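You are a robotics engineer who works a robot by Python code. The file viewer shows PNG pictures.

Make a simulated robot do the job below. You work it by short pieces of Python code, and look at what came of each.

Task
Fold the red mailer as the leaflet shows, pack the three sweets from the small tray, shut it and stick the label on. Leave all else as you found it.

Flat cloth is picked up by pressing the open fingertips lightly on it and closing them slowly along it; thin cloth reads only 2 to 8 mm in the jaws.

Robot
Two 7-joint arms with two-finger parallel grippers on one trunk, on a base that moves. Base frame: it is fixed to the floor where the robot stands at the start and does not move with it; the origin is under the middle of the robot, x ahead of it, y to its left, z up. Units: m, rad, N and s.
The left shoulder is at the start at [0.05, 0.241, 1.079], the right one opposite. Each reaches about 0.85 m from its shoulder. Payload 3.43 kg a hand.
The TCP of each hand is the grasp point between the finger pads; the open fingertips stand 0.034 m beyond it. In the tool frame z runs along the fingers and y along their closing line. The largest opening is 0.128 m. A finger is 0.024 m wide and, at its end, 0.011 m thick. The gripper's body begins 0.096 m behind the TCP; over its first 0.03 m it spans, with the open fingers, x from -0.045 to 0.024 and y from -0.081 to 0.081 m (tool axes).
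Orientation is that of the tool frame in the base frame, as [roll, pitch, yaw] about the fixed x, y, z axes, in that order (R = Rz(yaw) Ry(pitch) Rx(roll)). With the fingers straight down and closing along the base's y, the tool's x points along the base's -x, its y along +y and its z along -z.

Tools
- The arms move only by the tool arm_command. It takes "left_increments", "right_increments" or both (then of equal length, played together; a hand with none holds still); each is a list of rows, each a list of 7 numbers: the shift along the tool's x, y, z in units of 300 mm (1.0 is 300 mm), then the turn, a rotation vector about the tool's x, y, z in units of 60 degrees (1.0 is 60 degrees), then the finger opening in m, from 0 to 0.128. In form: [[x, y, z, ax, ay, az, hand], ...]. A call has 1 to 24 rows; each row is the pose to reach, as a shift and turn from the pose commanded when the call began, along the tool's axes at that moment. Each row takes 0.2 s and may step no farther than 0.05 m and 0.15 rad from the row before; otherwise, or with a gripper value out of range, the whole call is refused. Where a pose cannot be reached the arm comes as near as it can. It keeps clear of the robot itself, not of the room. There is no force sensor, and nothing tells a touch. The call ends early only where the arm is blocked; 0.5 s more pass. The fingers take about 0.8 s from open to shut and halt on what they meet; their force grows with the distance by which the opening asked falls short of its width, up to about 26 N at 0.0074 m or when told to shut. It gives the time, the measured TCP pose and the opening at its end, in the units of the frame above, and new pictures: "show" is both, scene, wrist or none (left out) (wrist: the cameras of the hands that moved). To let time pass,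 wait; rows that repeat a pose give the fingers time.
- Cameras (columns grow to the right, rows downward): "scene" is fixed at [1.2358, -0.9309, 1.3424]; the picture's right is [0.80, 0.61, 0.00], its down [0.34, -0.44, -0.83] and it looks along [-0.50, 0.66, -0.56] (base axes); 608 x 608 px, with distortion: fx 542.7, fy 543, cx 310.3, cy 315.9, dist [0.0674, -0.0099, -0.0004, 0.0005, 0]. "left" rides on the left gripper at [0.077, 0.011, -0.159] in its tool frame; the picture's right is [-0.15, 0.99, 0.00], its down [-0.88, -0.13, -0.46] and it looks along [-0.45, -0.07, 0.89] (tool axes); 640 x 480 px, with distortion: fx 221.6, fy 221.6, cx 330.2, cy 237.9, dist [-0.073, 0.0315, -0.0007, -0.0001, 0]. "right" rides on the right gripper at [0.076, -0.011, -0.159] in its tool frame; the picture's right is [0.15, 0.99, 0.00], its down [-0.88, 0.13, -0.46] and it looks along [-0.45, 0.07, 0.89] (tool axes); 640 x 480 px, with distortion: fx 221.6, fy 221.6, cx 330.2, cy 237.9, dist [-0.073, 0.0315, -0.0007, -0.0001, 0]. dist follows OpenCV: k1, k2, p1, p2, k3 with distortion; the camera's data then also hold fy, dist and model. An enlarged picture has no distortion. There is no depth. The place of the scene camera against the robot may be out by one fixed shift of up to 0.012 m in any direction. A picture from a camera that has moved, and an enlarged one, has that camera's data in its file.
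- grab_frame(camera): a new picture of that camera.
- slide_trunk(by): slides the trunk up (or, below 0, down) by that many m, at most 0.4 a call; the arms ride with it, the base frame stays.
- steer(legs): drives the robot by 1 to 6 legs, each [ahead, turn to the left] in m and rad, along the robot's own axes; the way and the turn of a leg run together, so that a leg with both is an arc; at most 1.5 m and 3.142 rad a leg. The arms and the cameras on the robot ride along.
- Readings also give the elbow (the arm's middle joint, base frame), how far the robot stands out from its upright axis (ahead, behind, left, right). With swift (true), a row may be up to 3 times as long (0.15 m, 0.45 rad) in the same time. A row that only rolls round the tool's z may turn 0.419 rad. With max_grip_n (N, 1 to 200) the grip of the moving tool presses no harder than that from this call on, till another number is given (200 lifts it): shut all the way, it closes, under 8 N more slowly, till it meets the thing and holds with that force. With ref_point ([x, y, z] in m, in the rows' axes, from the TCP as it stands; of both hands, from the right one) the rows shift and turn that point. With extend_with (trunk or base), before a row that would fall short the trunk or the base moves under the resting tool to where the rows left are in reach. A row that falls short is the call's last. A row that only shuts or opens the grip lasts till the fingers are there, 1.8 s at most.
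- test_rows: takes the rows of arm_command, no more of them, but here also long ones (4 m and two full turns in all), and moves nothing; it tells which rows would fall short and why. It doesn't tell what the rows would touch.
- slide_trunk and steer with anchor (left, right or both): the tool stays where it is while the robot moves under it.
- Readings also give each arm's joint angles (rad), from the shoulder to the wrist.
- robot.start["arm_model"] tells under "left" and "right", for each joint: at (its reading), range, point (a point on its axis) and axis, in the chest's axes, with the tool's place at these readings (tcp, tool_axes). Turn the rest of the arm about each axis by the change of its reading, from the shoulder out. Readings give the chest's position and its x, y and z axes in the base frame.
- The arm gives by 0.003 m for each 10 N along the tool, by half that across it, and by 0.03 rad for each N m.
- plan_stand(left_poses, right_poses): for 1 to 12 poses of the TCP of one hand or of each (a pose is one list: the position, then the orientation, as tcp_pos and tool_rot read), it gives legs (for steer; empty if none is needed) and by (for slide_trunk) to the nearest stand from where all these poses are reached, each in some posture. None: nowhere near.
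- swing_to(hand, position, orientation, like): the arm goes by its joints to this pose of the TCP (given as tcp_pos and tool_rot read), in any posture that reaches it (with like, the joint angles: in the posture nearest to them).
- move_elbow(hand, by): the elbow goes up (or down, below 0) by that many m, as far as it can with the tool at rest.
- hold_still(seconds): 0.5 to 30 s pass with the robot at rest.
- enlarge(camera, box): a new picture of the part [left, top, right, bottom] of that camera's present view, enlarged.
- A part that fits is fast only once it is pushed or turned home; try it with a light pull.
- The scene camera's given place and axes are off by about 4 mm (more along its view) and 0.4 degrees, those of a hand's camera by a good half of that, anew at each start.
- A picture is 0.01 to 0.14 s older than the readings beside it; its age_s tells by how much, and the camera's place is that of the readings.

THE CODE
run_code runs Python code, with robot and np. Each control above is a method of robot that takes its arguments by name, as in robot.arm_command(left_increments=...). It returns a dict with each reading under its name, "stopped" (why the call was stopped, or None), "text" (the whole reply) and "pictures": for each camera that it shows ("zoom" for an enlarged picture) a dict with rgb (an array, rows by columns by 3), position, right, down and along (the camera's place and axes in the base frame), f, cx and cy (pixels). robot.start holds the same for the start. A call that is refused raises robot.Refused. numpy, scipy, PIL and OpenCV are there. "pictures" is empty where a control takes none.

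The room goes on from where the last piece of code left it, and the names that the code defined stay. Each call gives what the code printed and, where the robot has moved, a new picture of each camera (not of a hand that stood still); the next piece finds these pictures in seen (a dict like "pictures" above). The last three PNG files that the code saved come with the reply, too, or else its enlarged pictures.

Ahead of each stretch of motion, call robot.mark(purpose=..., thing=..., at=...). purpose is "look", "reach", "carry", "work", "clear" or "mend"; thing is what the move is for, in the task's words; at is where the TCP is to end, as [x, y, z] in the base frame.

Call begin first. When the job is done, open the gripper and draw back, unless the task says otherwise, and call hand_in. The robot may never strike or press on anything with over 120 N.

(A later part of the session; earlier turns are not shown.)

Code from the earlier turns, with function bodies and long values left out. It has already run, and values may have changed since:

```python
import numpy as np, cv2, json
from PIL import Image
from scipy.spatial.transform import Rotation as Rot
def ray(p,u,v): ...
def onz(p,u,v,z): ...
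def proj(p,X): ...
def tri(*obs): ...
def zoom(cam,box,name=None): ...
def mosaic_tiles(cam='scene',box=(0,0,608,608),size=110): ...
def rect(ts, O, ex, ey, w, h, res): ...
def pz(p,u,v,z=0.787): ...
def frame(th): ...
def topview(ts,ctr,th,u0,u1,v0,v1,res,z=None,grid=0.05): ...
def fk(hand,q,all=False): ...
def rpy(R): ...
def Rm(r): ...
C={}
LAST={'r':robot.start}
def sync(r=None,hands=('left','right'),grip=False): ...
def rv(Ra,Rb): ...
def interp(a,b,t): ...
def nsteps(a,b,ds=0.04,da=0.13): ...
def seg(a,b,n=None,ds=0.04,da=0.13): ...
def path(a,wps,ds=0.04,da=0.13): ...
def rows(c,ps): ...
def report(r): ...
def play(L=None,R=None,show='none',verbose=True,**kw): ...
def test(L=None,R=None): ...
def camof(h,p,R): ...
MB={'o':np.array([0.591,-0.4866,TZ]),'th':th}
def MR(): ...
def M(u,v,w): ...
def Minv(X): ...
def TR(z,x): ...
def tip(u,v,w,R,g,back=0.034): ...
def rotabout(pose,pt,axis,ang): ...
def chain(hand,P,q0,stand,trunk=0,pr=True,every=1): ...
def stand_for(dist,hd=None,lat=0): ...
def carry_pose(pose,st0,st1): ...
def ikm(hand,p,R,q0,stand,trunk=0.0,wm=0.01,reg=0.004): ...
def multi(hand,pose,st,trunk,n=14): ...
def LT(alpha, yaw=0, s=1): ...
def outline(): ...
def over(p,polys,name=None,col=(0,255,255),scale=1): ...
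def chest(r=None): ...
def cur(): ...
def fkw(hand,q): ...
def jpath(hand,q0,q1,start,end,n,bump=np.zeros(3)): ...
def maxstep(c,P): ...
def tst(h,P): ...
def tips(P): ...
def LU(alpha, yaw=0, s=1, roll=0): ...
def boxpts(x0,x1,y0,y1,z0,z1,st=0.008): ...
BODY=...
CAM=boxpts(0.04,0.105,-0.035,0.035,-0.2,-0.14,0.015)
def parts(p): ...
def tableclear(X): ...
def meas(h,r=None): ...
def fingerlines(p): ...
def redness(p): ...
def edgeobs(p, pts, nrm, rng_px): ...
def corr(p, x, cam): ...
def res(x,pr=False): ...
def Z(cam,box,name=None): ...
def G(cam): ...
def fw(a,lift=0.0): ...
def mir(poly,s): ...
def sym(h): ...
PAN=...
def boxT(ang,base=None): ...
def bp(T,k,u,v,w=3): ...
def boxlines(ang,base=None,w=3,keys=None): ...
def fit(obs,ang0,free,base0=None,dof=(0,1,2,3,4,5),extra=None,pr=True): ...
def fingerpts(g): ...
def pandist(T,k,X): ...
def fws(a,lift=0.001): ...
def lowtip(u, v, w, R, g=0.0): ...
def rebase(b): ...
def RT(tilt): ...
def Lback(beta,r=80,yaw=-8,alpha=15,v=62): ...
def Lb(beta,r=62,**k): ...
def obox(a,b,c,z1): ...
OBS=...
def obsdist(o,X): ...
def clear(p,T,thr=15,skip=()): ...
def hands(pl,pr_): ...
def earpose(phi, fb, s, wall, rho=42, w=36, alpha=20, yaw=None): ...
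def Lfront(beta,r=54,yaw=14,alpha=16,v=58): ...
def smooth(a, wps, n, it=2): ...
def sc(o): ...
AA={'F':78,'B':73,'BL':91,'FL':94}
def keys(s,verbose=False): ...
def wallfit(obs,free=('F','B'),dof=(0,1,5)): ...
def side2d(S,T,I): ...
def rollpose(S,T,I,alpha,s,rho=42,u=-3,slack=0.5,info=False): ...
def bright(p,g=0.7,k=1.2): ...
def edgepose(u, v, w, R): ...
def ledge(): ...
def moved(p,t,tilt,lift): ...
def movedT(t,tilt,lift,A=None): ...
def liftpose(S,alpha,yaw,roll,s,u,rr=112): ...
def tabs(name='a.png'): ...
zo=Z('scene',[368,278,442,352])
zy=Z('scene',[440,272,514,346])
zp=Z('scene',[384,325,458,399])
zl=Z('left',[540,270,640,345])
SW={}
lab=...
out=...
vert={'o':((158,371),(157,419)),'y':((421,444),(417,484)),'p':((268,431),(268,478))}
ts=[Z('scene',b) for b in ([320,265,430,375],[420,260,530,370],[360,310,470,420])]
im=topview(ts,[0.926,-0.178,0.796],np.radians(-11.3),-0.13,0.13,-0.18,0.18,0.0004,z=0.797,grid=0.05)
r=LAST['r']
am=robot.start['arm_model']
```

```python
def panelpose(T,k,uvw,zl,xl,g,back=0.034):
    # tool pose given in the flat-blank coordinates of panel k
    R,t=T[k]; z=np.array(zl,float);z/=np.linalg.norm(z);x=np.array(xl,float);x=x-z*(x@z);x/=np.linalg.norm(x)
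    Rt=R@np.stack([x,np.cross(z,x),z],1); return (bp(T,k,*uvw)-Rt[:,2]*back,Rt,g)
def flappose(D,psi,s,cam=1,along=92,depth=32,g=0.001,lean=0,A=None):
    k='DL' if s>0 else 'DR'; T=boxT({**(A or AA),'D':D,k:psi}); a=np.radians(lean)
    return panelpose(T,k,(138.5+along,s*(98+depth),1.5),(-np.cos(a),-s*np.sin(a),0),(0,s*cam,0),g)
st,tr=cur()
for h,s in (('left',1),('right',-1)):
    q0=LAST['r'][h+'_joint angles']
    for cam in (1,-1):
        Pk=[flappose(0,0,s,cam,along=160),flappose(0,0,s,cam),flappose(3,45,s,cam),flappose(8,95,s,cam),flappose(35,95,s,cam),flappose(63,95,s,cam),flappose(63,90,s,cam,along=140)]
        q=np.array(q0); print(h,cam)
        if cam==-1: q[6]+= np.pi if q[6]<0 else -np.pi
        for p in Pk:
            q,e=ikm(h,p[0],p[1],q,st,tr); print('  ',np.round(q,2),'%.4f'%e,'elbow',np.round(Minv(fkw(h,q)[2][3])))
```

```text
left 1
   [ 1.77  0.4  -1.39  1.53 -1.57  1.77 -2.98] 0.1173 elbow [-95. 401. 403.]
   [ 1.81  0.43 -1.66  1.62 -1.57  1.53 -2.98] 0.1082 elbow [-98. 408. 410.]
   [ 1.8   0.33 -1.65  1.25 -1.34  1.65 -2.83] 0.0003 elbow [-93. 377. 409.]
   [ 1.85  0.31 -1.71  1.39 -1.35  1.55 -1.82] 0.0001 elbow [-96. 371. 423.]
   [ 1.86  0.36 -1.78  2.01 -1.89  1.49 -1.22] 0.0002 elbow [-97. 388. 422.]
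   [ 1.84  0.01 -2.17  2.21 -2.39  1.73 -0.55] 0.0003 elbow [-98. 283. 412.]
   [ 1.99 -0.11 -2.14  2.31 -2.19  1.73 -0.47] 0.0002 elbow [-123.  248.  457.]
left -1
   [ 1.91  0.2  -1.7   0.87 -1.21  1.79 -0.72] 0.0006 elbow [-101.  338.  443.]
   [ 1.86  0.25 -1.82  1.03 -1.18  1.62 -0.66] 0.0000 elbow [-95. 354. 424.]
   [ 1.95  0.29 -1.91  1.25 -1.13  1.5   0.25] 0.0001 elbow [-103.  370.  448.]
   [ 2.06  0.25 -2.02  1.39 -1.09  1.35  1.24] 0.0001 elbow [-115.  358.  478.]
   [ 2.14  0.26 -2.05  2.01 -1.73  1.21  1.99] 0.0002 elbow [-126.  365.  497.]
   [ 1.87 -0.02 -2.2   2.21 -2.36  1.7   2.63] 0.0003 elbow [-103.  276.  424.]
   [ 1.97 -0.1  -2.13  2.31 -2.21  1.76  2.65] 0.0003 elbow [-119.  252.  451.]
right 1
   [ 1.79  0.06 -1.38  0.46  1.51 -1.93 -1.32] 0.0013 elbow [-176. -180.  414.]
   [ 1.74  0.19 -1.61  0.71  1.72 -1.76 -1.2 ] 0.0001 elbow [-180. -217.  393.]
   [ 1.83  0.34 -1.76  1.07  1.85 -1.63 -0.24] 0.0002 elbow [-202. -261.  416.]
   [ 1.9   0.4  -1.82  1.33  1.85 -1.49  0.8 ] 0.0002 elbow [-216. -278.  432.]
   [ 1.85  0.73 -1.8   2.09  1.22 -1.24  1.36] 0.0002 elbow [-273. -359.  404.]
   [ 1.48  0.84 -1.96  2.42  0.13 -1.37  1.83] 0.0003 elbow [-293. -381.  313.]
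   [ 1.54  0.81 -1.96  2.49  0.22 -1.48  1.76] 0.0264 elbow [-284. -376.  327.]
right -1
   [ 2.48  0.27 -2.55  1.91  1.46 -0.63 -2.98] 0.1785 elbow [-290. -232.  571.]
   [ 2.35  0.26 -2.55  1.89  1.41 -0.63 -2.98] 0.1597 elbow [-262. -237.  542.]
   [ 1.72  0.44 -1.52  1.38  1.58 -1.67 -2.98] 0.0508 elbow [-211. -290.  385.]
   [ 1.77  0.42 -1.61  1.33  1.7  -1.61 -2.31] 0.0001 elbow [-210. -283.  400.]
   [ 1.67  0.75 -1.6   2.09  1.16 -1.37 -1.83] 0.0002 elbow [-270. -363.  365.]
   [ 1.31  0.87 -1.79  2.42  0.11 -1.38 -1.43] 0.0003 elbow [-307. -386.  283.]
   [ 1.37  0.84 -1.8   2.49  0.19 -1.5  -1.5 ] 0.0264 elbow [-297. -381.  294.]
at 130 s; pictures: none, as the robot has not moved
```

```python
def swfit(k,z):
    p_=lab[k][0]; X=np.array([onz(p_,*q,z) for q in lab[k][1]]); e=[X[(i+1)%4]-X[i] for i in range(4)]
    i=int(np.argmax([np.linalg.norm(e[0]),np.linalg.norm(e[1])])); d=e[i]-e[i+2]; return X.mean(0),np.degrees(np.arctan2(d[1],d[0]))
for k,z in (('o',0.8022),('y',0.7997),('p',0.801)): SW[k]=swfit(k,z); print(k,SW[k])
def Rtilt(az,tilt):
    a=np.radians(az);t=np.radians(tilt); f=np.array([np.cos(a),np.sin(a),0]); z=f*np.sin(t)-np.array([0,0,np.cos(t)]); x=-f*np.cos(t)-np.array([0,0,np.sin(t)])
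    return np.stack([x,np.cross(z,x),z],1)
def lowat(xy,zlow,R,g):
    p=np.array([xy[0],xy[1],0])-R[:,2]*0.034; X=p+np.array([[sx*0.011,sy*(g/2+0.010),0.0335] for sx in(1,-1) for sy in(1,-1)])@R.T
    return (p+[0,0,zlow-X[:,2].min()],R,g)
TRC=np.array([0.926,-0.178]); tu,tv=np.array([np.cos(np.radians(-11.3)),np.sin(np.radians(-11.3))]),np.array([-np.sin(np.radians(-11.3)),np.cos(np.radians(-11.3))])
def trayc(X): X=np.atleast_2d(X)[:,:2]-TRC; return np.stack([X@tu,X@tv],1)*1000
azo=SW['o'][1]-90 if SW['o'][1]>0 else SW['o'][1]+90
Ro=Rtilt(azo,12); fo=np.array([np.cos(np.radians(azo)),np.sin(np.radians(azo))])
Go=lowat(SW['o'][0][:2]+fo*0.004,0.791,Ro,0.096)
X=parts(Go)['finger']; m=X[:,2]<0.798; print('finger in tray frame',trayc(X[m]).min(0),trayc(X[m]).max(0))
Po=(Go[0]-Ro[:,2]*0.065,Ro,0.096)
Rv=LU(90,0,1,90)
W=[tip(-3,105,92,Rv,0.016),tip(10,270,120,Rv,0.06),Po]
PL=seg(C['left'],tip(-3,105,60,Rv,0.015),1); PL+=smooth(PL[-1],[tip(-3,105,125,Rv,0.015)]+W[1:],13)
Rs=flappose(0,0,-1,1,along=160,g=0.02)
Rr=C['right'][1]; c0=C['right']
PR=seg(c0,(c0[0]+[0,0,0.07],Rr,0.015),2); w1=(c0[0]+[0,0,0.16],Rr,0.02); w2=interp(w1,Rs,0.5); w2=(np.array([*w2[0][:2],Rs[0][2]+0.01]),w2[1],0.02)
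PR+=smooth(PR[-1],[w1,w2,Rs],16)
T=boxT(AA)
print(maxstep(C['left'],PL),maxstep(C['right'],PR))
for i in range(max(len(PL),len(PR))):
    a=PL[min(i,len(PL)-1)];b=PR[min(i,len(PR)-1)]; print(i,clear(a,T,12),clear(b,T,12),hands(a,b))
print(tst('left',PL+[Go]),tst('right',PR))
```

```text
o (array([ 0.8804, -0.1818,  0.8022]), np.float64(49.43827325773126))
y (array([ 0.976 , -0.0854,  0.7997]), np.float64(-22.572678342100577))
p (array([ 0.9644, -0.2789,  0.801 ]), np.float64(77.99847084438042))
finger in tray frame [-80.8535 -71.7551] [-1.6069 43.2722]
(np.float64(0.035), np.float64(0.058)) (np.float64(0.035), np.float64(0.111))
0 {'finger-FL': 4, 'finger-BL': 6, 'finger-SL': 2, 'finger-TL': 3, 'finger-IL': 4} {'finger-FR': 5, 'finger-BR': 6, 'finger-SR': 2, 'finger-TR': 3, 'finger-IR': 4} 48
1 {} {'finger-SR': 10, 'finger-TR': 9, 'finger-IR': 10} 48
2 {} {} 67
3 {} {} 98
4 {} {} 130
5 {} {} 163
6 {} {} 196
7 {} {} 228
8 {} {} 259
9 {} {} 291
10 {} {} 324
11 {} {} 357
12 {} {} 391
13 {} {} 425
14 {} {} 433
15 {} {} 439
16 {} {} 440
17 {} {} 438
left hand would fall short: row 15 (row 15: joint 7 at its end (1 is at the shoulder); short by 0.028 m and 0.0 rad; another posture of the arm reaches the last pose; with extend_with the robot looks for a place from which the rows are in reach) every row is in reach
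at 130 s; pictures: scene
```

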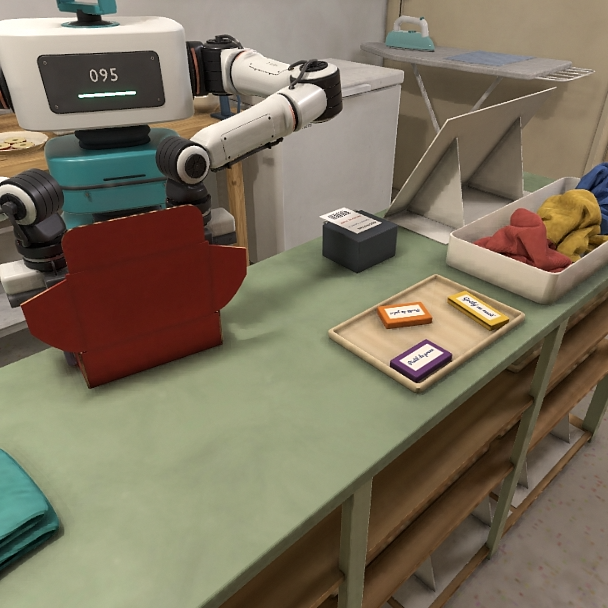

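```python
q0=np.array(LAST['r']['left_joint angles']); thb=np.degrees(MB['th'])
def show(name,p,q=q0):
    q,e=ikm('left',p[0],p[1],q,st,tr); print(name,np.round(q,2),'%.4f'%e,'elbow',np.round(fkw('left',q)[2][3],2)); return q
for az,tilt in ((-40.6,12),(-40.6,25),(49.4,0),(49.4,8)): show('o %s %s'%(az,tilt),lowat(SW['o'][0][:2],0.791,Rtilt(az,tilt),0.09))
for az,tilt in ((-22.6,20),(-22.6,30)): show('y %s %s'%(az,tilt),lowat(SW['y'][0][:2],0.791,Rtilt(az,tilt),0.06))
for az,tilt in ((-12,25),(-12,30)): show('p %s %s'%(az,tilt),lowat(SW['p'][0][:2],0.791,Rtilt(az,tilt),0.1))
show('box o',lowat(M(-21,30,0)[:2],0.787,Rtilt(thb+90,0),0.06))
show('box y',lowat(M(7,-52,0)[:2],0.787,Rtilt(thb,25),0.06))
show('box p',lowat(M(37,30,0)[:2],0.787,Rtilt(thb,25),0.1))
Ro=Rtilt(49.4,0); Go=lowat(SW['o'][0][:2],0.791,Ro,0.068)
X=parts(Go)['finger']; m=X[:,2]<0.798; print('finger in tray frame',trayc(X[m]).min(0),trayc(X[m]).max(0))
```

```text
o -40.6 12 [ 1.53  0.92 -1.73  1.22 -1.57  1.17 -2.98] 0.0042 elbow [0.62 0.06 1.11]
o -40.6 25 [ 1.55  1.1  -1.81  1.47 -1.67  0.89 -2.88] 0.0006 elbow [0.6  0.11 1.12]
o 49.4 0 [ 1.52  0.68 -1.73  0.82 -1.47  1.41 -1.61] 0.0001 elbow [ 0.64 -0.01  1.11]
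o 49.4 8 [ 1.56  0.68 -1.79  0.95 -1.59  1.39 -1.45] 0.0001 elbow [ 0.64 -0.01  1.11]
y -22.6 20 [ 1.48  0.97 -1.69  0.94 -1.57  1.03 -2.98] 0.0062 elbow [0.62 0.07 1.1 ]
y -22.6 30 [ 1.49  1.1  -1.77  1.16 -1.63  0.8  -2.87] 0.0006 elbow [0.6  0.11 1.11]
p -12 25 [ 1.51  0.54 -1.8   0.82 -1.72  1.   -2.43] 0.0002 elbow [ 0.64 -0.06  1.1 ]
p -12 30 [ 1.53  0.61 -1.85  0.98 -1.84  0.93 -2.26] 0.0001 elbow [ 0.64 -0.04  1.11]
box o [ 1.54  0.14 -1.74  1.39 -1.57  1.39 -0.15] 0.0002 elbow [ 0.6  -0.18  1.11]
box y [ 1.52 -0.11 -1.8   1.37 -2.01  1.4  -1.4 ] 0.0001 elbow [ 0.56 -0.24  1.1 ]
box p [ 1.57  0.14 -1.85  1.59 -2.02  1.34 -1.42] 0.0001 elbow [ 0.6  -0.18  1.12]
finger in tray frame [-89.11   -45.1798] [ 1.1214 19.7943]
at 130 s; pictures: none, as the robot has not moved
```

```python
fo=np.array([np.cos(np.radians(49.4)),np.sin(np.radians(49.4))])
Go=lowat(SW['o'][0][:2]+fo*0.005,0.791,Ro,0.068); Po=(Go[0]+[0,0,0.06],Ro,0.068)
w2=tip(10,270,125,interp((0,Rv,0),(0,Ro,0),0.45)[1],0.04)
PL=seg(C['left'],tip(-3,105,60,Rv,0.015),1); PL+=smooth(PL[-1],[tip(-3,105,125,Rv,0.015),w2,Po],15)
print(maxstep(C['left'],PL)); print([clear(a,T,12) for a in PL[1:]])
tx=tst('left',PL+[Go]); print(tx)
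if 'every row' in tx:
    robot.mark(purpose='reach',thing='orange sweet',at=[float(x) for x in Go[0]])
    r=play(L=PL,R=PR)
    pl_=G('left'); Image.fromarray(cv2.resize(pl_['rgb'],None,fx=1.5,fy=1.5)).save('a.png')
```

```text
(np.float64(0.035), np.float64(0.096))
[{}, {}, {}, {}, {}, {}, {}, {}, {}, {}, {}, {}, {}, {}, {}]
every row is in reach
t=134.6 stopped=None
 left p=[ 0.8847 -0.1789  0.8852] err(mm)=[ 1.1 -0.9  0.7] rot(deg)=[0.1 0.2 0. ] g=0.0676 q=[ 1.62  0.7  -1.7   0.81 -1.47  1.53 -1.62]
 right p=[ 0.6036 -0.6571  1.0419] err(mm)=[ 1.5  1.  -1.2] rot(deg)=[ 0.1  0.4 -0.1] g=0.0187 q=[ 1.81  0.01 -1.47  0.35  1.58 -1.92 -1.38]
at 135 s; pictures: scene, right, left, a.png
```

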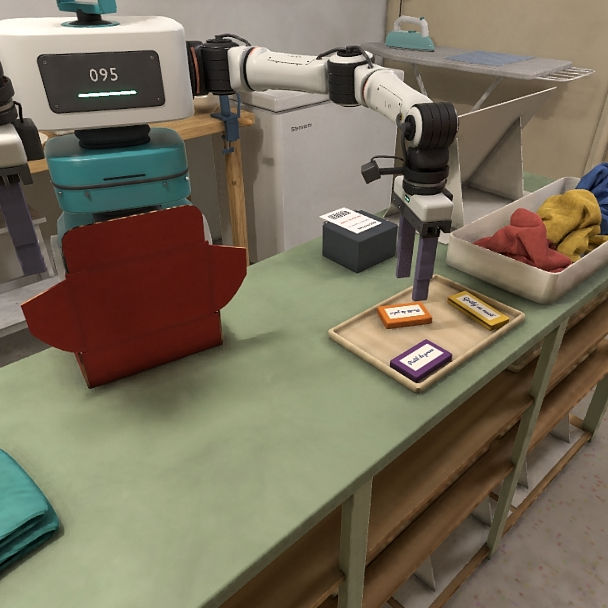

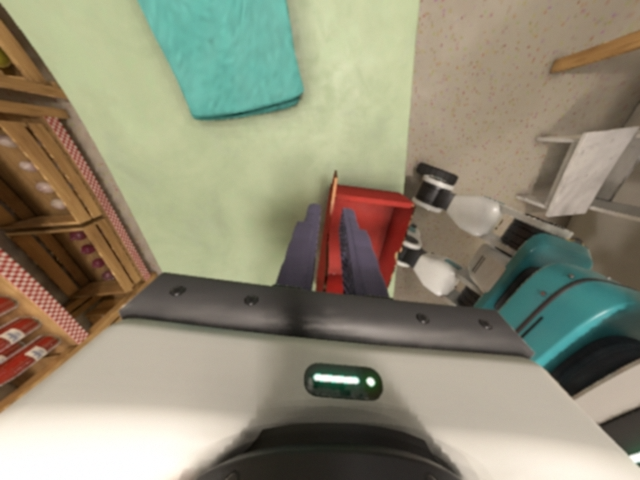

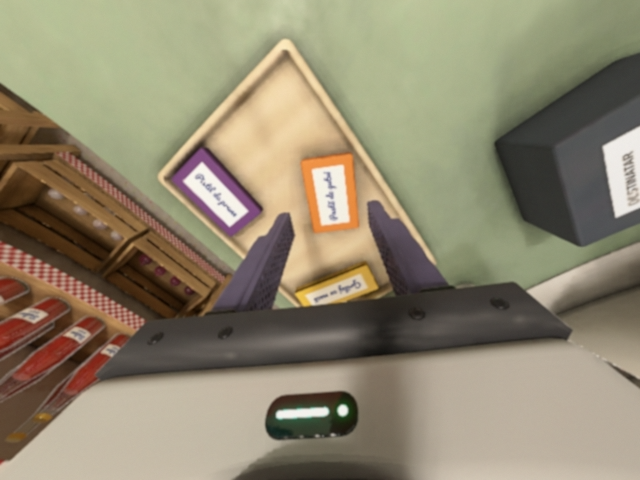

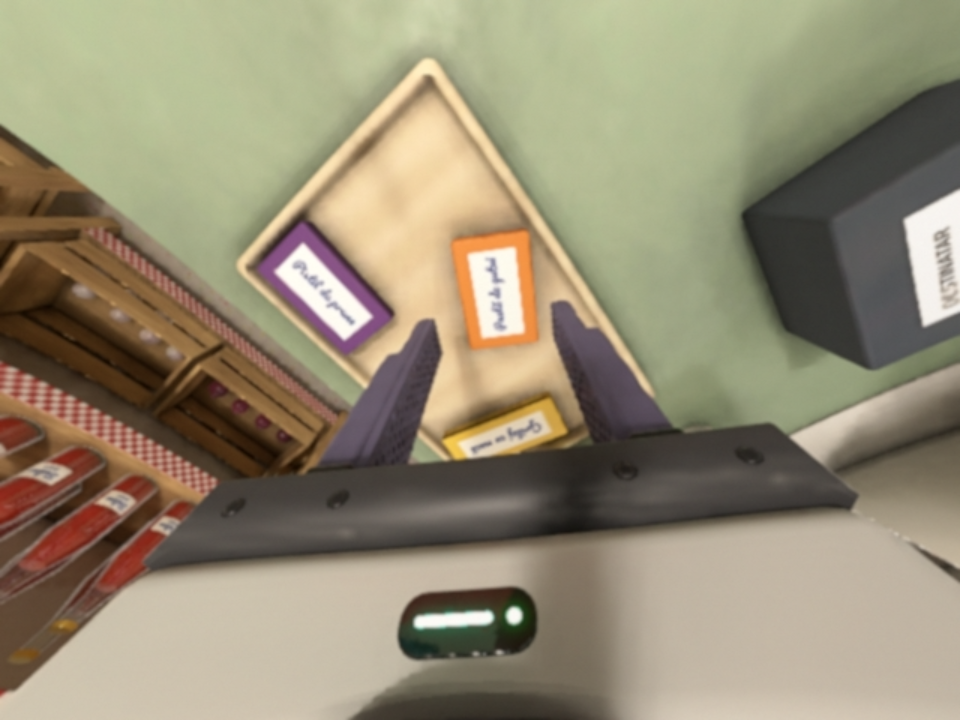

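```python
lo=Z('left',[280,140,400,240]); lp=Z('left',[150,135,280,250]); ly=Z('left',[285,245,395,325])
Image.fromarray(lo['rgb']).save('a.png');Image.fromarray(lp['rgb']).save('b.png');Image.fromarray(ly['rgb']).save('c.png')
```

```text
at 135 s; pictures: a.png, b.png, c.png
```

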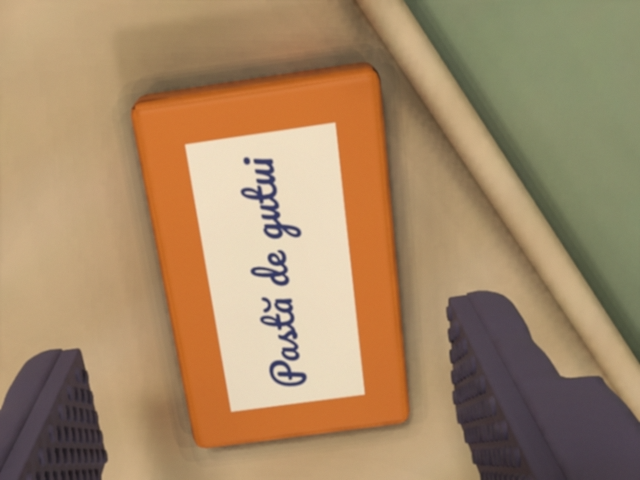

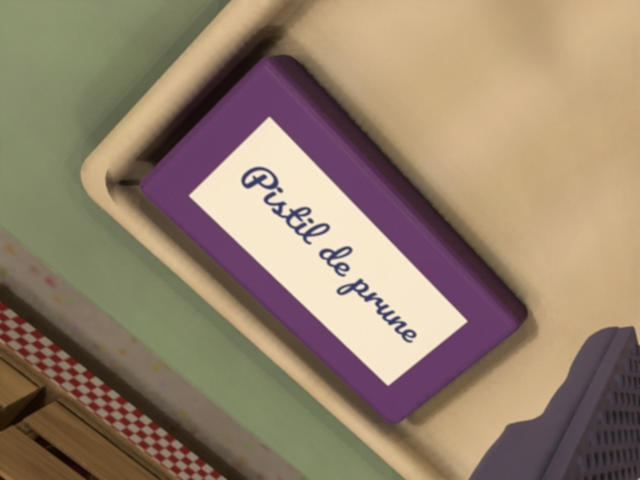

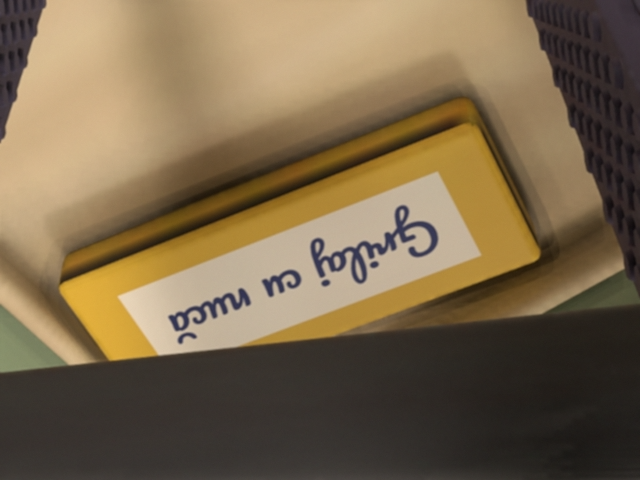

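```python
L2={'o':(lo,[(335,122),(365,395),(230,412),(185,144)]),'p':(lp,[(269,117),(467,322),(388,386),(189,195)]),'y':(ly,[(437,171),(481,255),None,(118,295)])}
for k in L2:
    for a_,b_ in zip(lab[k][1],L2[k][1]):
        if b_: X,e=tri((lab[k][0],*a_),(L2[k][0],*b_)); print(k,np.round(X,4),np.round(np.array(e)*1000,1),np.round(trayc(X)[0],1))
print('rim inner corner',tri((zp,272,481),(lp,107,180)))
print('yellow bottom',tri((zy,63,250),(ly,468,98)),tri((zy,415,484),(ly,65,257)))
for z in (0.796,0.801):
    im=topview([lp],[0.926,-0.178,0.796],np.radians(-11.3),0.0,0.11,-0.165,-0.03,0.0002,z=z,grid=0.01); Image.fromarray(im).save('a.png' if z<0.8 else 'b.png')
```

```text
o [ 0.8455 -0.1949  0.8014] [0.6 0.6] [-75.6 -32.3]
o [ 0.8881 -0.1452  0.8011] [0.4 0.4] [-43.6  24.8]
o [ 0.9134 -0.1676  0.8016] [0.3 0.3] [-14.4   7.7]
o [ 0.8709 -0.2166  0.8013] [0.7 0.7] [-46.5 -48.6]
p [ 0.9407 -0.3095  0.801 ] [0.6 0.6] [  40.2 -126.1]
p [ 0.9551 -0.242   0.8007] [0.3 0.3] [ 41.1 -57.1]
p [ 0.9875 -0.2489  0.801 ] [0.3 0.3] [ 74.2 -57.5]
p [ 0.973  -0.3164  0.8011] [0.6 0.6] [  73.2 -126.5]
y [ 0.9324 -0.0832  0.8005] [0.3 0.3] [-12.3  94.2]
y [ 0.9429 -0.058   0.8002] [0.1 0.1] [ -7. 121.]
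y [ 1.0097 -0.1158  0.8007] [0.2 0.2] [69.9 77.4]
rim inner corner (array([ 0.9867, -0.3364,  0.7964]), [0.0006042990912357012, 0.000604299091235907])
yellow bottom (array([ 0.9184, -0.0844,  0.7863]), [0.00013843001594831614, 0.00013843001594797763]) (array([ 1.0185, -0.1275,  0.7879]), [0.00026041609879199273, 0.00026041609879170173])
at 135 s; pictures: a.png, b.png
```

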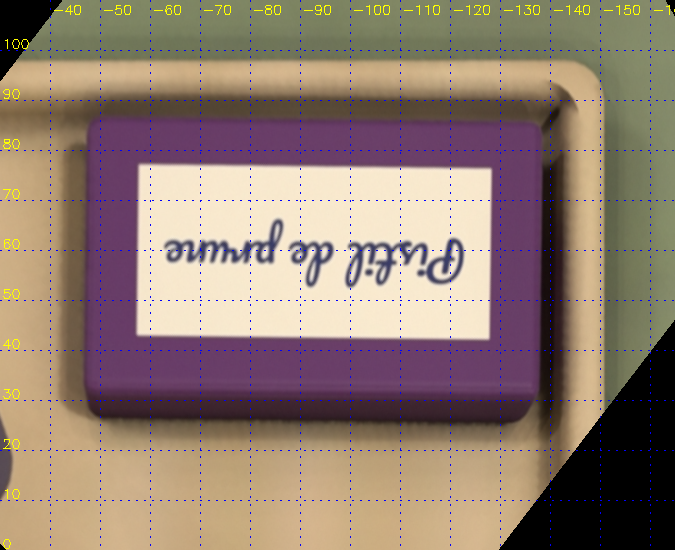

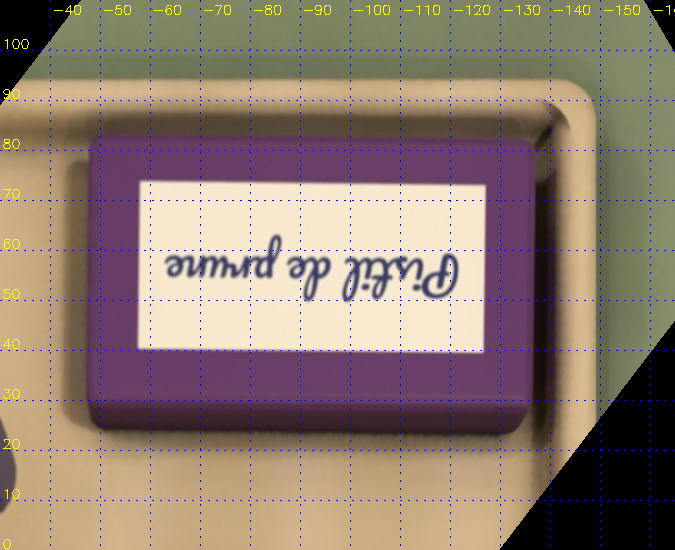

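```python
MB['o']=M(-2.2,-0.3,0)
Go=lowat(np.array([0.8795,-0.1811])+fo*0.005,0.790,Ro,0.068)
P=seg(C['left'],Go,3)+[(Go[0],Ro,0.0)]
r=play(L=P,max_grip_n=12)
Image.fromarray(Z('left',[250,120,430,290])['rgb']).save('a.png')
```

```text
t=136.8 stopped=None
 left p=[ 0.8844 -0.1776  0.825 ] err(mm)=[ 1.6 -0.3  1.5] rot(deg)=[0.  0.1 0. ] g=0.0546 q=[ 1.51  0.68 -1.7   0.78 -1.48  1.42 -1.63]
 right p=[ 0.6036 -0.6573  1.042 ] err(mm)=[ 1.5  0.8 -1.1] rot(deg)=[-0.1  0.3 -0.1] g=0.0187 q=[ 1.81  0.01 -1.47  0.35  1.58 -1.92 -1.38]
at 137 s; pictures: scene, left, a.png
```

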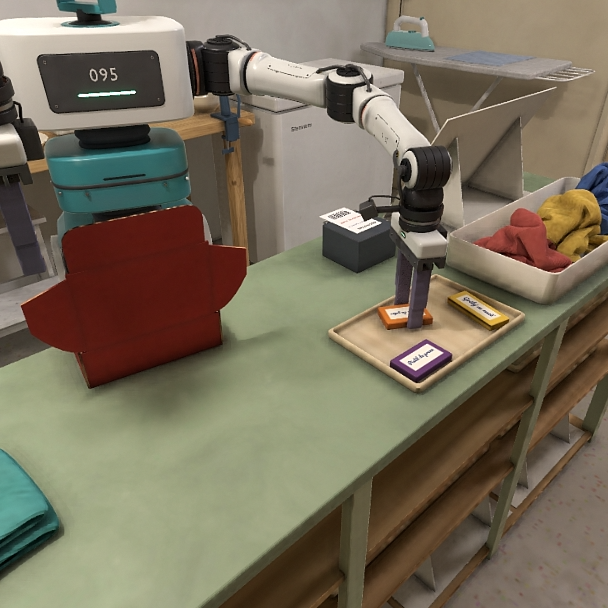

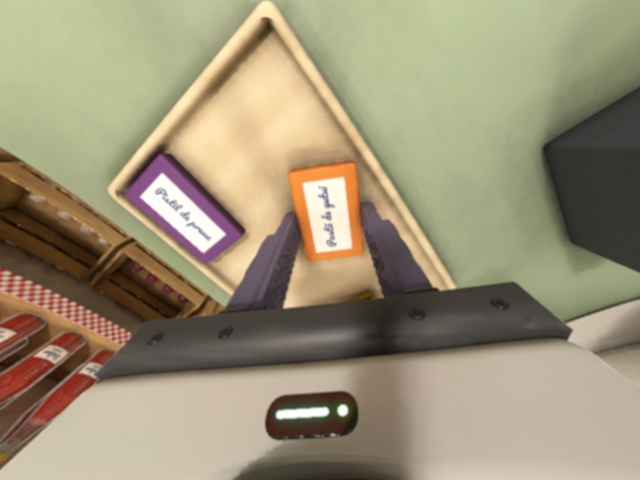

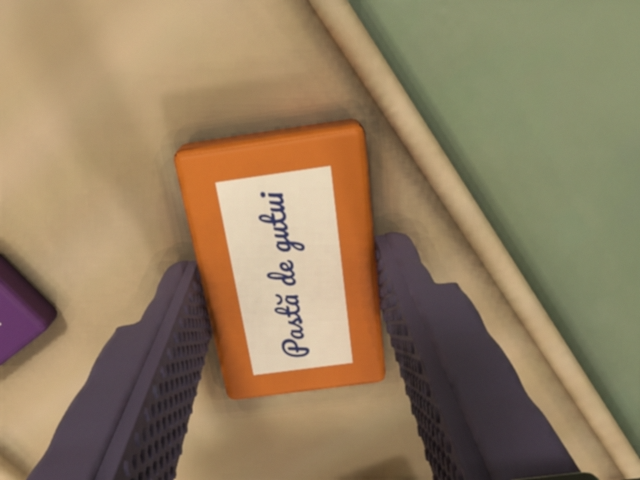

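```python
pr_=Z('right',[310,160,430,300]); over(pr_,boxlines(AA,keys=['base','F','SR','IR','TR','DR']),'a.png')
ps=Z('scene',[10,190,260,440]); over(ps,boxlines(AA,w=0,keys=['B','D','K','DL','DR']),'b.png')
Rb=Rtilt(thb+90,0)
Bo=tip(-21,35,8,Rb,0.0)
up=(C['left'][0]+[0,0,0.09],Ro,0.0)
PL=smooth(C['left'],[up,tip(5,260,125,interp((0,Ro,0),(0,Rb,0),0.8)[1],0),tip(-21,110,120,Rb,0),tip(-21,35,120,Rb,0),tip(-21,35,45,Rb,0)],19)+[tip(-21,35,22,Rb,0),tip(-21,35,12,Rb,0),Bo]
def held(p,ctr,Rs,dims):
    return p[0]+(boxpts(-dims[0]/2,dims[0]/2,-dims[1]/2,dims[1]/2,-dims[2]/2,dims[2]/2,0.006)@Rs.T+ctr)@p[1].T
def heldclear(p,hp,T,thr=12):
    X=held(p,*hp); o={k:round(pandist(T,k,X)) for k in PAN if pandist(T,k,X)<thr}
    for k,ob in OBS.items():
        if obsdist(ob,X)<thr: o[k]=round(obsdist(ob,X))
    return o
hp=(np.array([0.005,0,0.0315]),np.eye(3),(0.085,0.055,0.015))
T=boxT(AA); print(maxstep(C['left'],PL))
for a in PL: print(np.round(Minv(a[0]+a[1][:,2]*0.034)),clear((a[0],a[1],0.062),T,12),heldclear(a,hp,T),hands(a,C['right']))
print(tst('left',PL))
```

```text
(np.float64(0.0309), np.float64(0.034))
[177. 421.  40.] {} {'tray': 9} 402
[173. 417.  69.] {} {} 394
[157. 402.  90.] {} {} 377
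[136. 383. 101.] {} {} 357
[114. 362. 108.] {} {} 337
[ 92. 341. 112.] {} {} 316
[ 69. 320. 115.] {} {} 296
[ 49. 297. 118.] {} {} 273
[ 30. 273. 120.] {} {} 249
[ 14. 247. 122.] {} {} 224
[  1. 218. 123.] {} {} 197
[ -7. 189. 123.] {} {} 168
[-12. 158. 122.] {} {} 138
[-17. 128. 121.] {} {} 108
[-20.  97. 120.] {} {} 78
[-21.  66. 120.] {} {} 48
[-21.  40. 106.] {} {} 32
[-21.  35.  76.] {} {} 57
[-21.  35.  45.] {'finger-F': 9} {} 72
[-21.  35.  22.] {'finger-F': 6} {} 74
[-21.  35.  12.] {'finger-base': 10, 'finger-F': 5} {'base': 4} 74
[-21.  35.   8.] {'finger-table': 9, 'finger-base': 6, 'finger-F': 5} {'base': 0} 74
every row is in reach
at 137 s; pictures: scene, a.png, b.png
```

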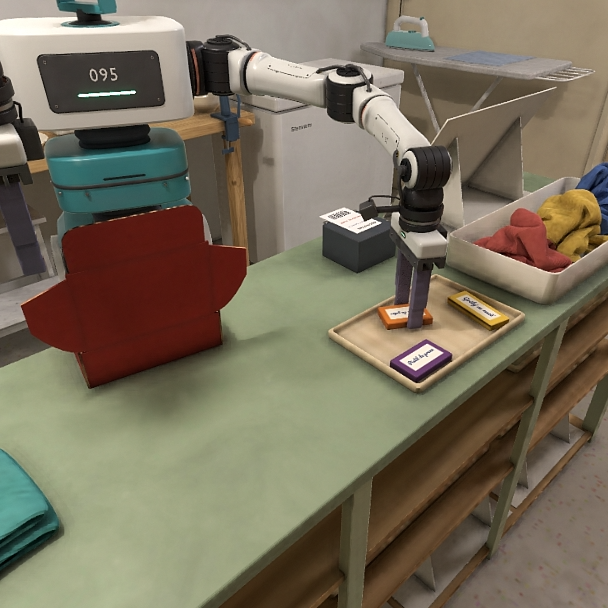

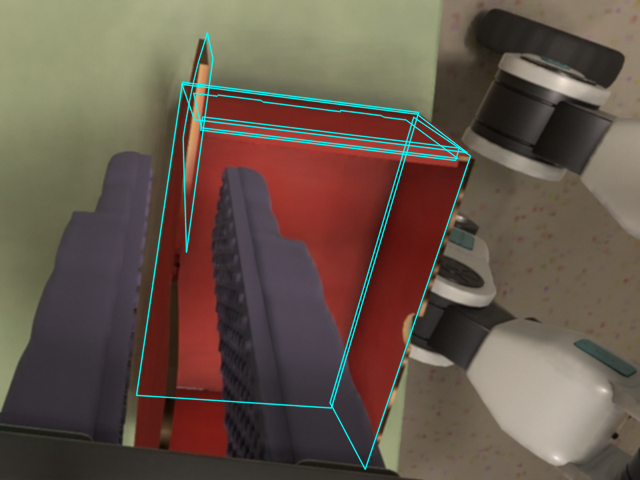

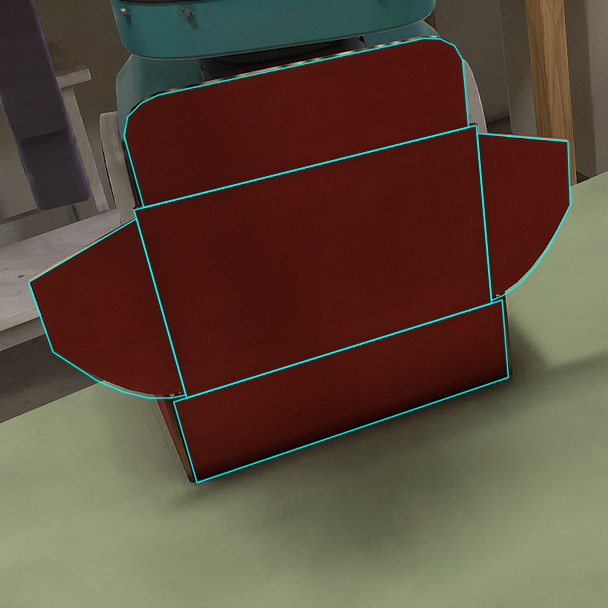

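```python
PL=smooth(C['left'],[up,tip(5,260,112,interp((0,Ro,0),(0,Rb,0),0.8)[1],0),tip(-20,110,105,Rb,0),tip(-20,35,105,Rb,0),tip(-20,35,40,Rb,0)],18)+[tip(-20,35,20,Rb,0),tip(-20,35,11,Rb,0),tip(-20,35,8,Rb,0)]
print([heldclear(a,hp,T) for a in PL], maxstep(C['left'],PL))
robot.mark(purpose='carry',thing='orange sweet',at=[float(x) for x in PL[-1][0]])
r=play(L=PL)
pl_=G('left'); over(pl_,boxlines(AA,keys=['base','F','B']),'a.png',scale=1.5)
```

```text
[{'tray': 10}, {}, {}, {}, {}, {}, {}, {}, {}, {}, {}, {}, {}, {}, {}, {}, {}, {}, {}, {'base': 3}, {'base': 0}] (np.float64(0.032), np.float64(0.036))
t=141.3 stopped=None
 left p=[ 0.5584 -0.4641  0.8212] err(mm)=[ 1.2 -1.1 -1.3] rot(deg)=[-0.  -0.1 -0.3] g=0.0546 q=[ 1.58  0.16 -1.79  1.42 -1.53  1.36 -0.15]
 right p=[ 0.6037 -0.6573  1.042 ] err(mm)=[ 1.6  0.8 -1.1] rot(deg)=[-0.1  0.3 -0.1] g=0.0187 q=[ 1.82  0.01 -1.53  0.35  1.63 -1.91 -1.38]
at 141 s; pictures: scene, left, a.png
```

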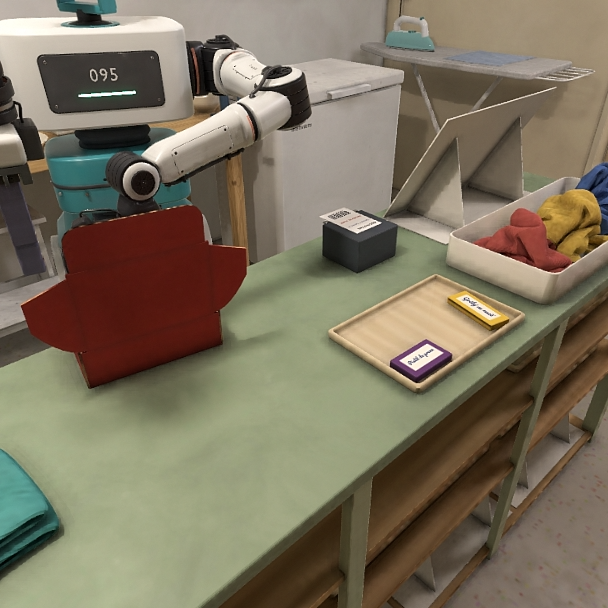

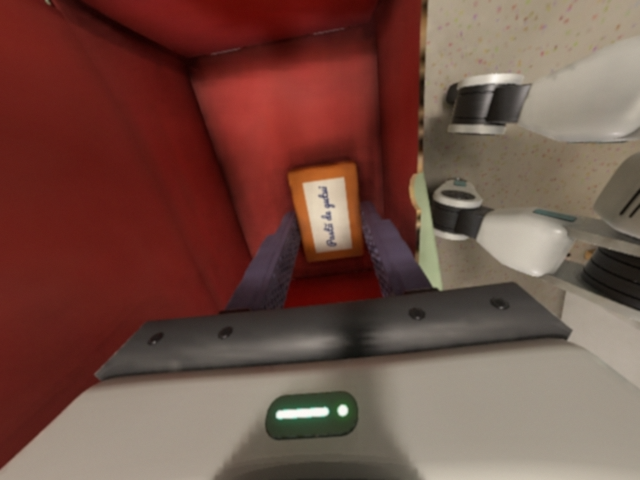

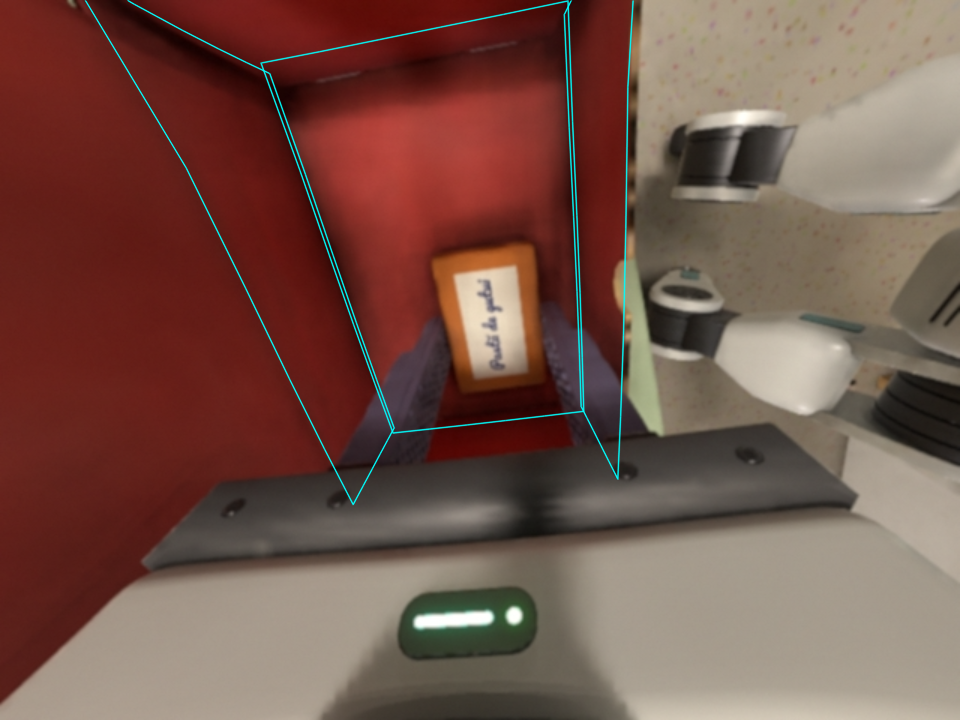

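```python
Ry=Rtilt(-22.6,29); fy=np.array([np.cos(np.radians(-22.6)),np.sin(np.radians(-22.6))])
Gy=lowat(np.array([0.9763,-0.0869])+fy*0.004,0.7895,Ry,0.054); Py=(Gy[0]-Ry[:,2]*0.035+[0,0,0.015],Ry,0.054)
rel=[(C['left'][0],Rb,0.062)]
mid=interp((0,Rb,0),(0,Ry,0),0.5)[1]
PL=rel+smooth(rel[0],[tip(-20,35,105,Rb,0.062),tip(-20,110,105,Rb,0.06),tip(10,280,135,mid,0.056),Py],22)
print(maxstep(C['left'],PL)); print([clear(a,T,12) for a in PL])
tx=tst('left',PL+[Gy]); print(tx)
X=parts(Gy)['finger']; m=X[:,2]<0.798; print('finger in tray frame',trayc(X[m]).min(0),trayc(X[m]).max(0))
```

```text
(np.float64(0.0321), np.float64(0.104))
[{'finger-table': 9, 'finger-base': 6, 'finger-F': 6}, {'finger-F': 10}, {}, {}, {}, {}, {}, {}, {}, {}, {}, {}, {}, {}, {}, {}, {}, {}, {}, {}, {}, {}, {}]
every row is in reach
finger in tray frame [12.9046 60.7238] [ 44.9402 138.6762]
at 141 s; pictures: scene
```

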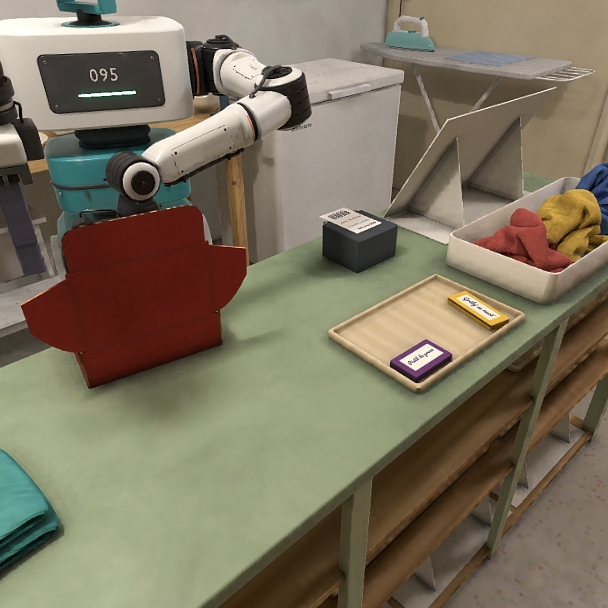

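```python
sc0=G('scene')
b1_=onz(sc0,447,266,0.7815); b2_=onz(sc0,545,305,0.7815); print(b1_,b2_)
hs=np.linspace(0.02,0.15,131)
print(hs[np.argmin([np.linalg.norm(proj(sc0,b1_+[0,0,h])[0]-(450,234)) for h in hs])])
e1=(b2_-b1_)[:2]; l1=np.linalg.norm(e1); e1/=l1; e2=np.array([-e1[1],e1[0]])
OBS['bin']=(b1_[:2]-e2*0.01-e1*0.01,e1,e2,l1+0.03,0.4,0.7815+0.085)
print(clear(Gy,T,80),[clear(a,T,30) for a in PL[-5:]])
```

```text
[0.8526 0.0545 0.7815] [1.0636 0.0228 0.7815]
0.073
{'finger-table': 9, 'finger-tray': -17, 'finger-bin': 53, 'body-bin': 33, 'cam-bin': 46} [{}, {}, {}, {}, {'finger-tray': 29}]
at 141 s; pictures: none, as the robot has not moved
```

```python
robot.mark(purpose='clear',thing='orange sweet',at=[float(x) for x in PL[3][0]])
r=play(L=rel,verbose=False)
robot.mark(purpose='reach',thing='yellow sweet',at=[float(x) for x in Gy[0]])
r=play(L=PL[1:])
ly=Z('left',[250,110,420,290]); 
X=Gy[0]+np.array([[sx*0.012,sy*yy,0.034] for sy in (1,-1) for yy in (0.027,0.038) for sx in (1,-1)])@Gy[1].T
over(ly,[X[[0,1,3,2,0]],X[[4,5,7,6,4]]],'a.png')
pr_=Z('right',[310,160,430,300],'b.png')
```

```text
t=148.0 stopped=None
 left p=[ 0.9507 -0.0766  0.8691] err(mm)=[ 1.6 -1.  -0.6] rot(deg)=[ 0.  -0.  -0.2] g=0.0546 q=[ 1.63  1.15 -1.82  1.23 -1.61  0.9  -2.87]
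 right p=[ 0.6036 -0.6574  1.0421] err(mm)=[ 1.5  0.7 -1. ] rot(deg)=[-0.1  0.3 -0.1] g=0.0187 q=[ 1.82  0.01 -1.53  0.36  1.63 -1.91 -1.37]
at 148 s; pictures: scene, left, a.png, b.png
```

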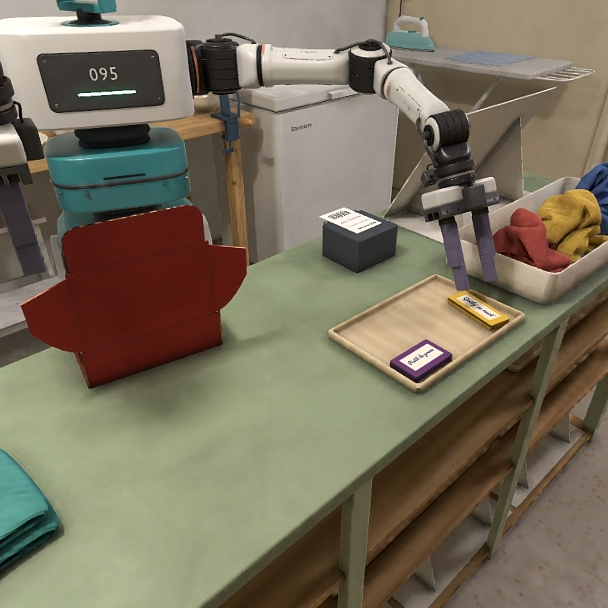

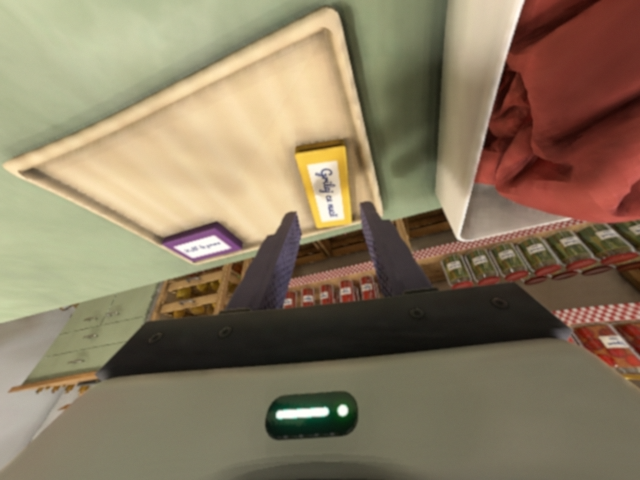

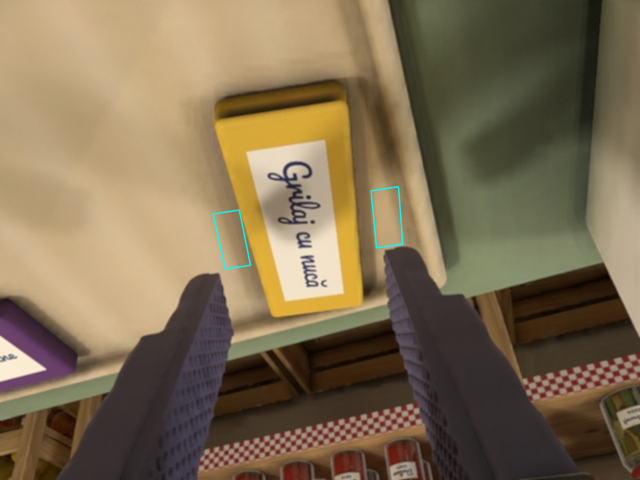

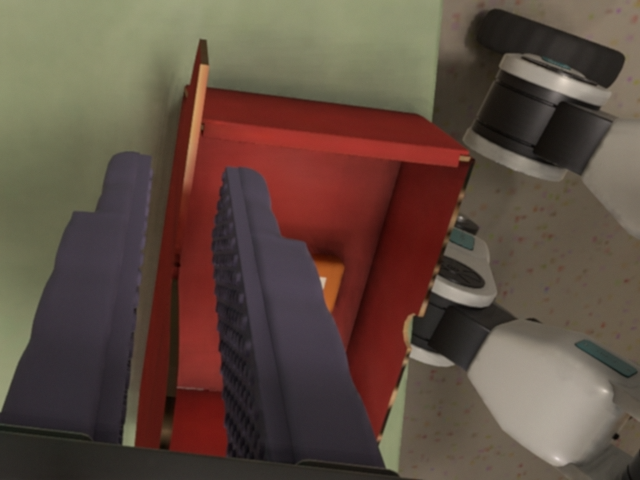

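```python
Gy=(Gy[0]-Ry[:,1]*0.0013-np.array([0.001,0,0]),Ry,0.054)
P=seg(C['left'],Gy,3)+[(Gy[0],Ry,0.0)]
r=play(L=P,max_grip_n=12)
Image.fromarray(Z('left',[250,120,430,290])['rgb']).save('a.png')
Ryb=Rtilt(thb,29)
m_=meas('left'); off=m_[1].T@(np.array([0.9763,-0.0869,0.793])-m_[0]); Rs_=m_[1].T@Rot.from_euler('z',np.radians(-22.6)).as_matrix()
hp=(off,Rs_,(0.109,0.045,0.0145))
def place(u,v,w,R,off): return (M(u,v,w)-R@off,R,0.0)
By=place(7,-52.5,3+7,Ryb,off)
up=(C['left'][0]+[-0.02,0,0.09],Ry,0.0)
PL=smooth(C['left'],[up,place(-5,270,112,Ryb,off),place(-5,110,102,Ryb,off),place(0,-52.5,102,Ryb,off),place(5,-52.5,42,Ryb,off)],22)+[place(7,-52.5,22,Ryb,off),place(7,-52.5,13,Ryb,off),By]
print(maxstep(C['left'],PL))
for a in PL: print(np.round(Minv(a[0]+a[1][:,2]*0.034)),clear((a[0],a[1],0.052),T,12),heldclear(a,hp,T),hands(a,C['right']))
print(tst('left',PL))
```

```text
t=150.0 stopped=None
 left p=[ 0.9644 -0.0827  0.8252] err(mm)=[1.1 0.6 1.1] rot(deg)=[ 0.1  0.1 -0.1] g=0.0446 q=[ 1.52  1.06 -1.82  1.1  -1.58  0.8  -2.91]
 right p=[ 0.6036 -0.6572  1.042 ] err(mm)=[ 1.5  0.9 -1.1] rot(deg)=[-0.1  0.3 -0.1] g=0.0187 q=[ 1.82  0.01 -1.53  0.36  1.63 -1.91 -1.37]
(np.float64(0.0349), np.float64(0.002))
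[226. 535.  48.] {} {} 557
[214. 524.  77.] {} {} 540
[193. 502.  93.] {} {} 516
[171. 477. 101.] {} {} 490
[149. 450. 105.] {} {} 463
[127. 423. 108.] {} {} 437
[104. 397. 109.] {} {} 411
[ 82. 370. 110.] {} {} 385
[ 62. 341. 111.] {} {} 357
[ 42. 312. 112.] {} {} 330
[ 26. 282. 112.] {} {} 302
[ 11. 250. 112.] {} {} 274
[  1. 217. 111.] {} {} 246
[ -1. 182. 109.] {} {} 216
[ -1. 148. 107.] {} {} 186
[ -1. 113. 106.] {} {} 158
[  0.  78. 105.] {} {} 133
[  1.  43. 104.] {} {} 113
[  2.   8. 104.] {} {} 100
[  3. -26.  99.] {} {} 91
[  6. -53.  79.] {'finger-IR': 12} {} 90
[  9. -53.  44.] {'finger-TR': 9, 'finger-IR': 9} {} 99
[ 11. -53.  24.] {'finger-FR': 9, 'finger-TR': 7, 'finger-IR': 6} {'base': 12, 'B': 8} 106
[ 11. -53.  15.] {'finger-table': 10, 'finger-base': 7, 'finger-FR': 8, 'finger-SR': 9, 'finger-TR': 4, 'finger-IR': 3} {'base': 3, 'B': 8} 110
[ 11. -53.  12.] {'finger-table': 7, 'finger-base': 4, 'finger-FR': 6, 'finger-SR': 8, 'finger-TR': 3, 'finger-IR': 2} {'base': 0, 'B': 8} 111
every row is in reach
at 150 s; pictures: scene, left, a.png
```

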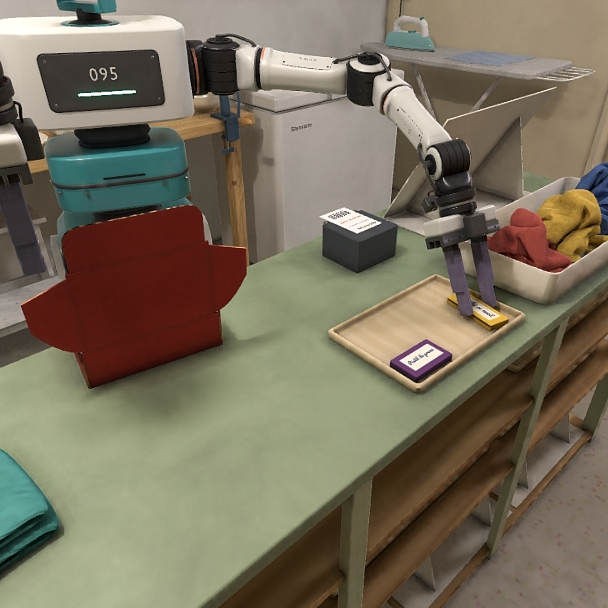

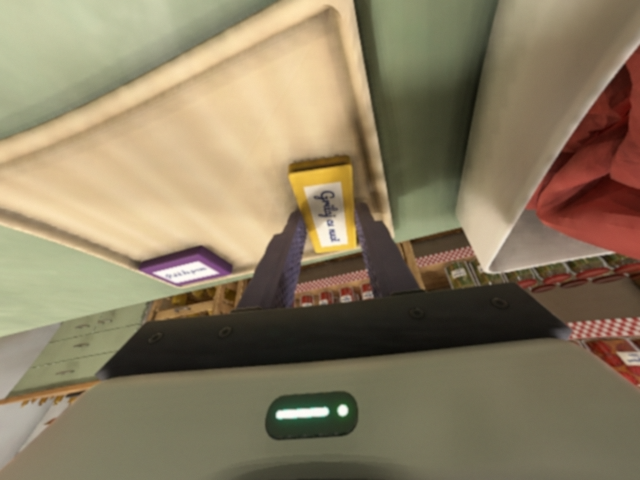

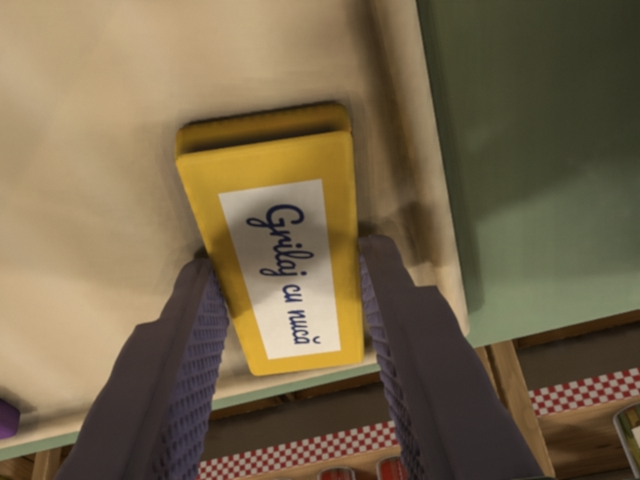

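```python
vv=-51.5
PL=smooth(C['left'],[up,place(-5,270,112,Ryb,off),place(-5,110,102,Ryb,off),place(0,vv+3,102,Ryb,off),place(5,vv,42,Ryb,off)],22)+[place(7,vv,21,Ryb,off),place(7,vv,10.5,Ryb,off)]
robot.mark(purpose='carry',thing='yellow sweet',at=[float(x) for x in PL[-1][0]])
r=play(L=PL)
Image.fromarray(bright(Z('left',[200,90,460,290]))).save('a.png')
pr_=Z('right',[310,160,430,300],'b.png')
```

```text
t=155.2 stopped=None
 left p=[ 0.5384 -0.5491  0.8234] err(mm)=[0.1 0.3 0.2] rot(deg)=[-0.1 -0.1 -0.1] g=0.0446 q=[ 1.57 -0.13 -1.87  1.42 -2.04  1.38 -1.31]
 right p=[ 0.6038 -0.6572  1.042 ] err(mm)=[ 1.7  0.9 -1.1] rot(deg)=[-0.1  0.3 -0.1] g=0.0187 q=[ 1.83  0.   -1.54  0.34  1.65 -1.91 -1.38]
at 155 s; pictures: scene, left, a.png, b.png
```

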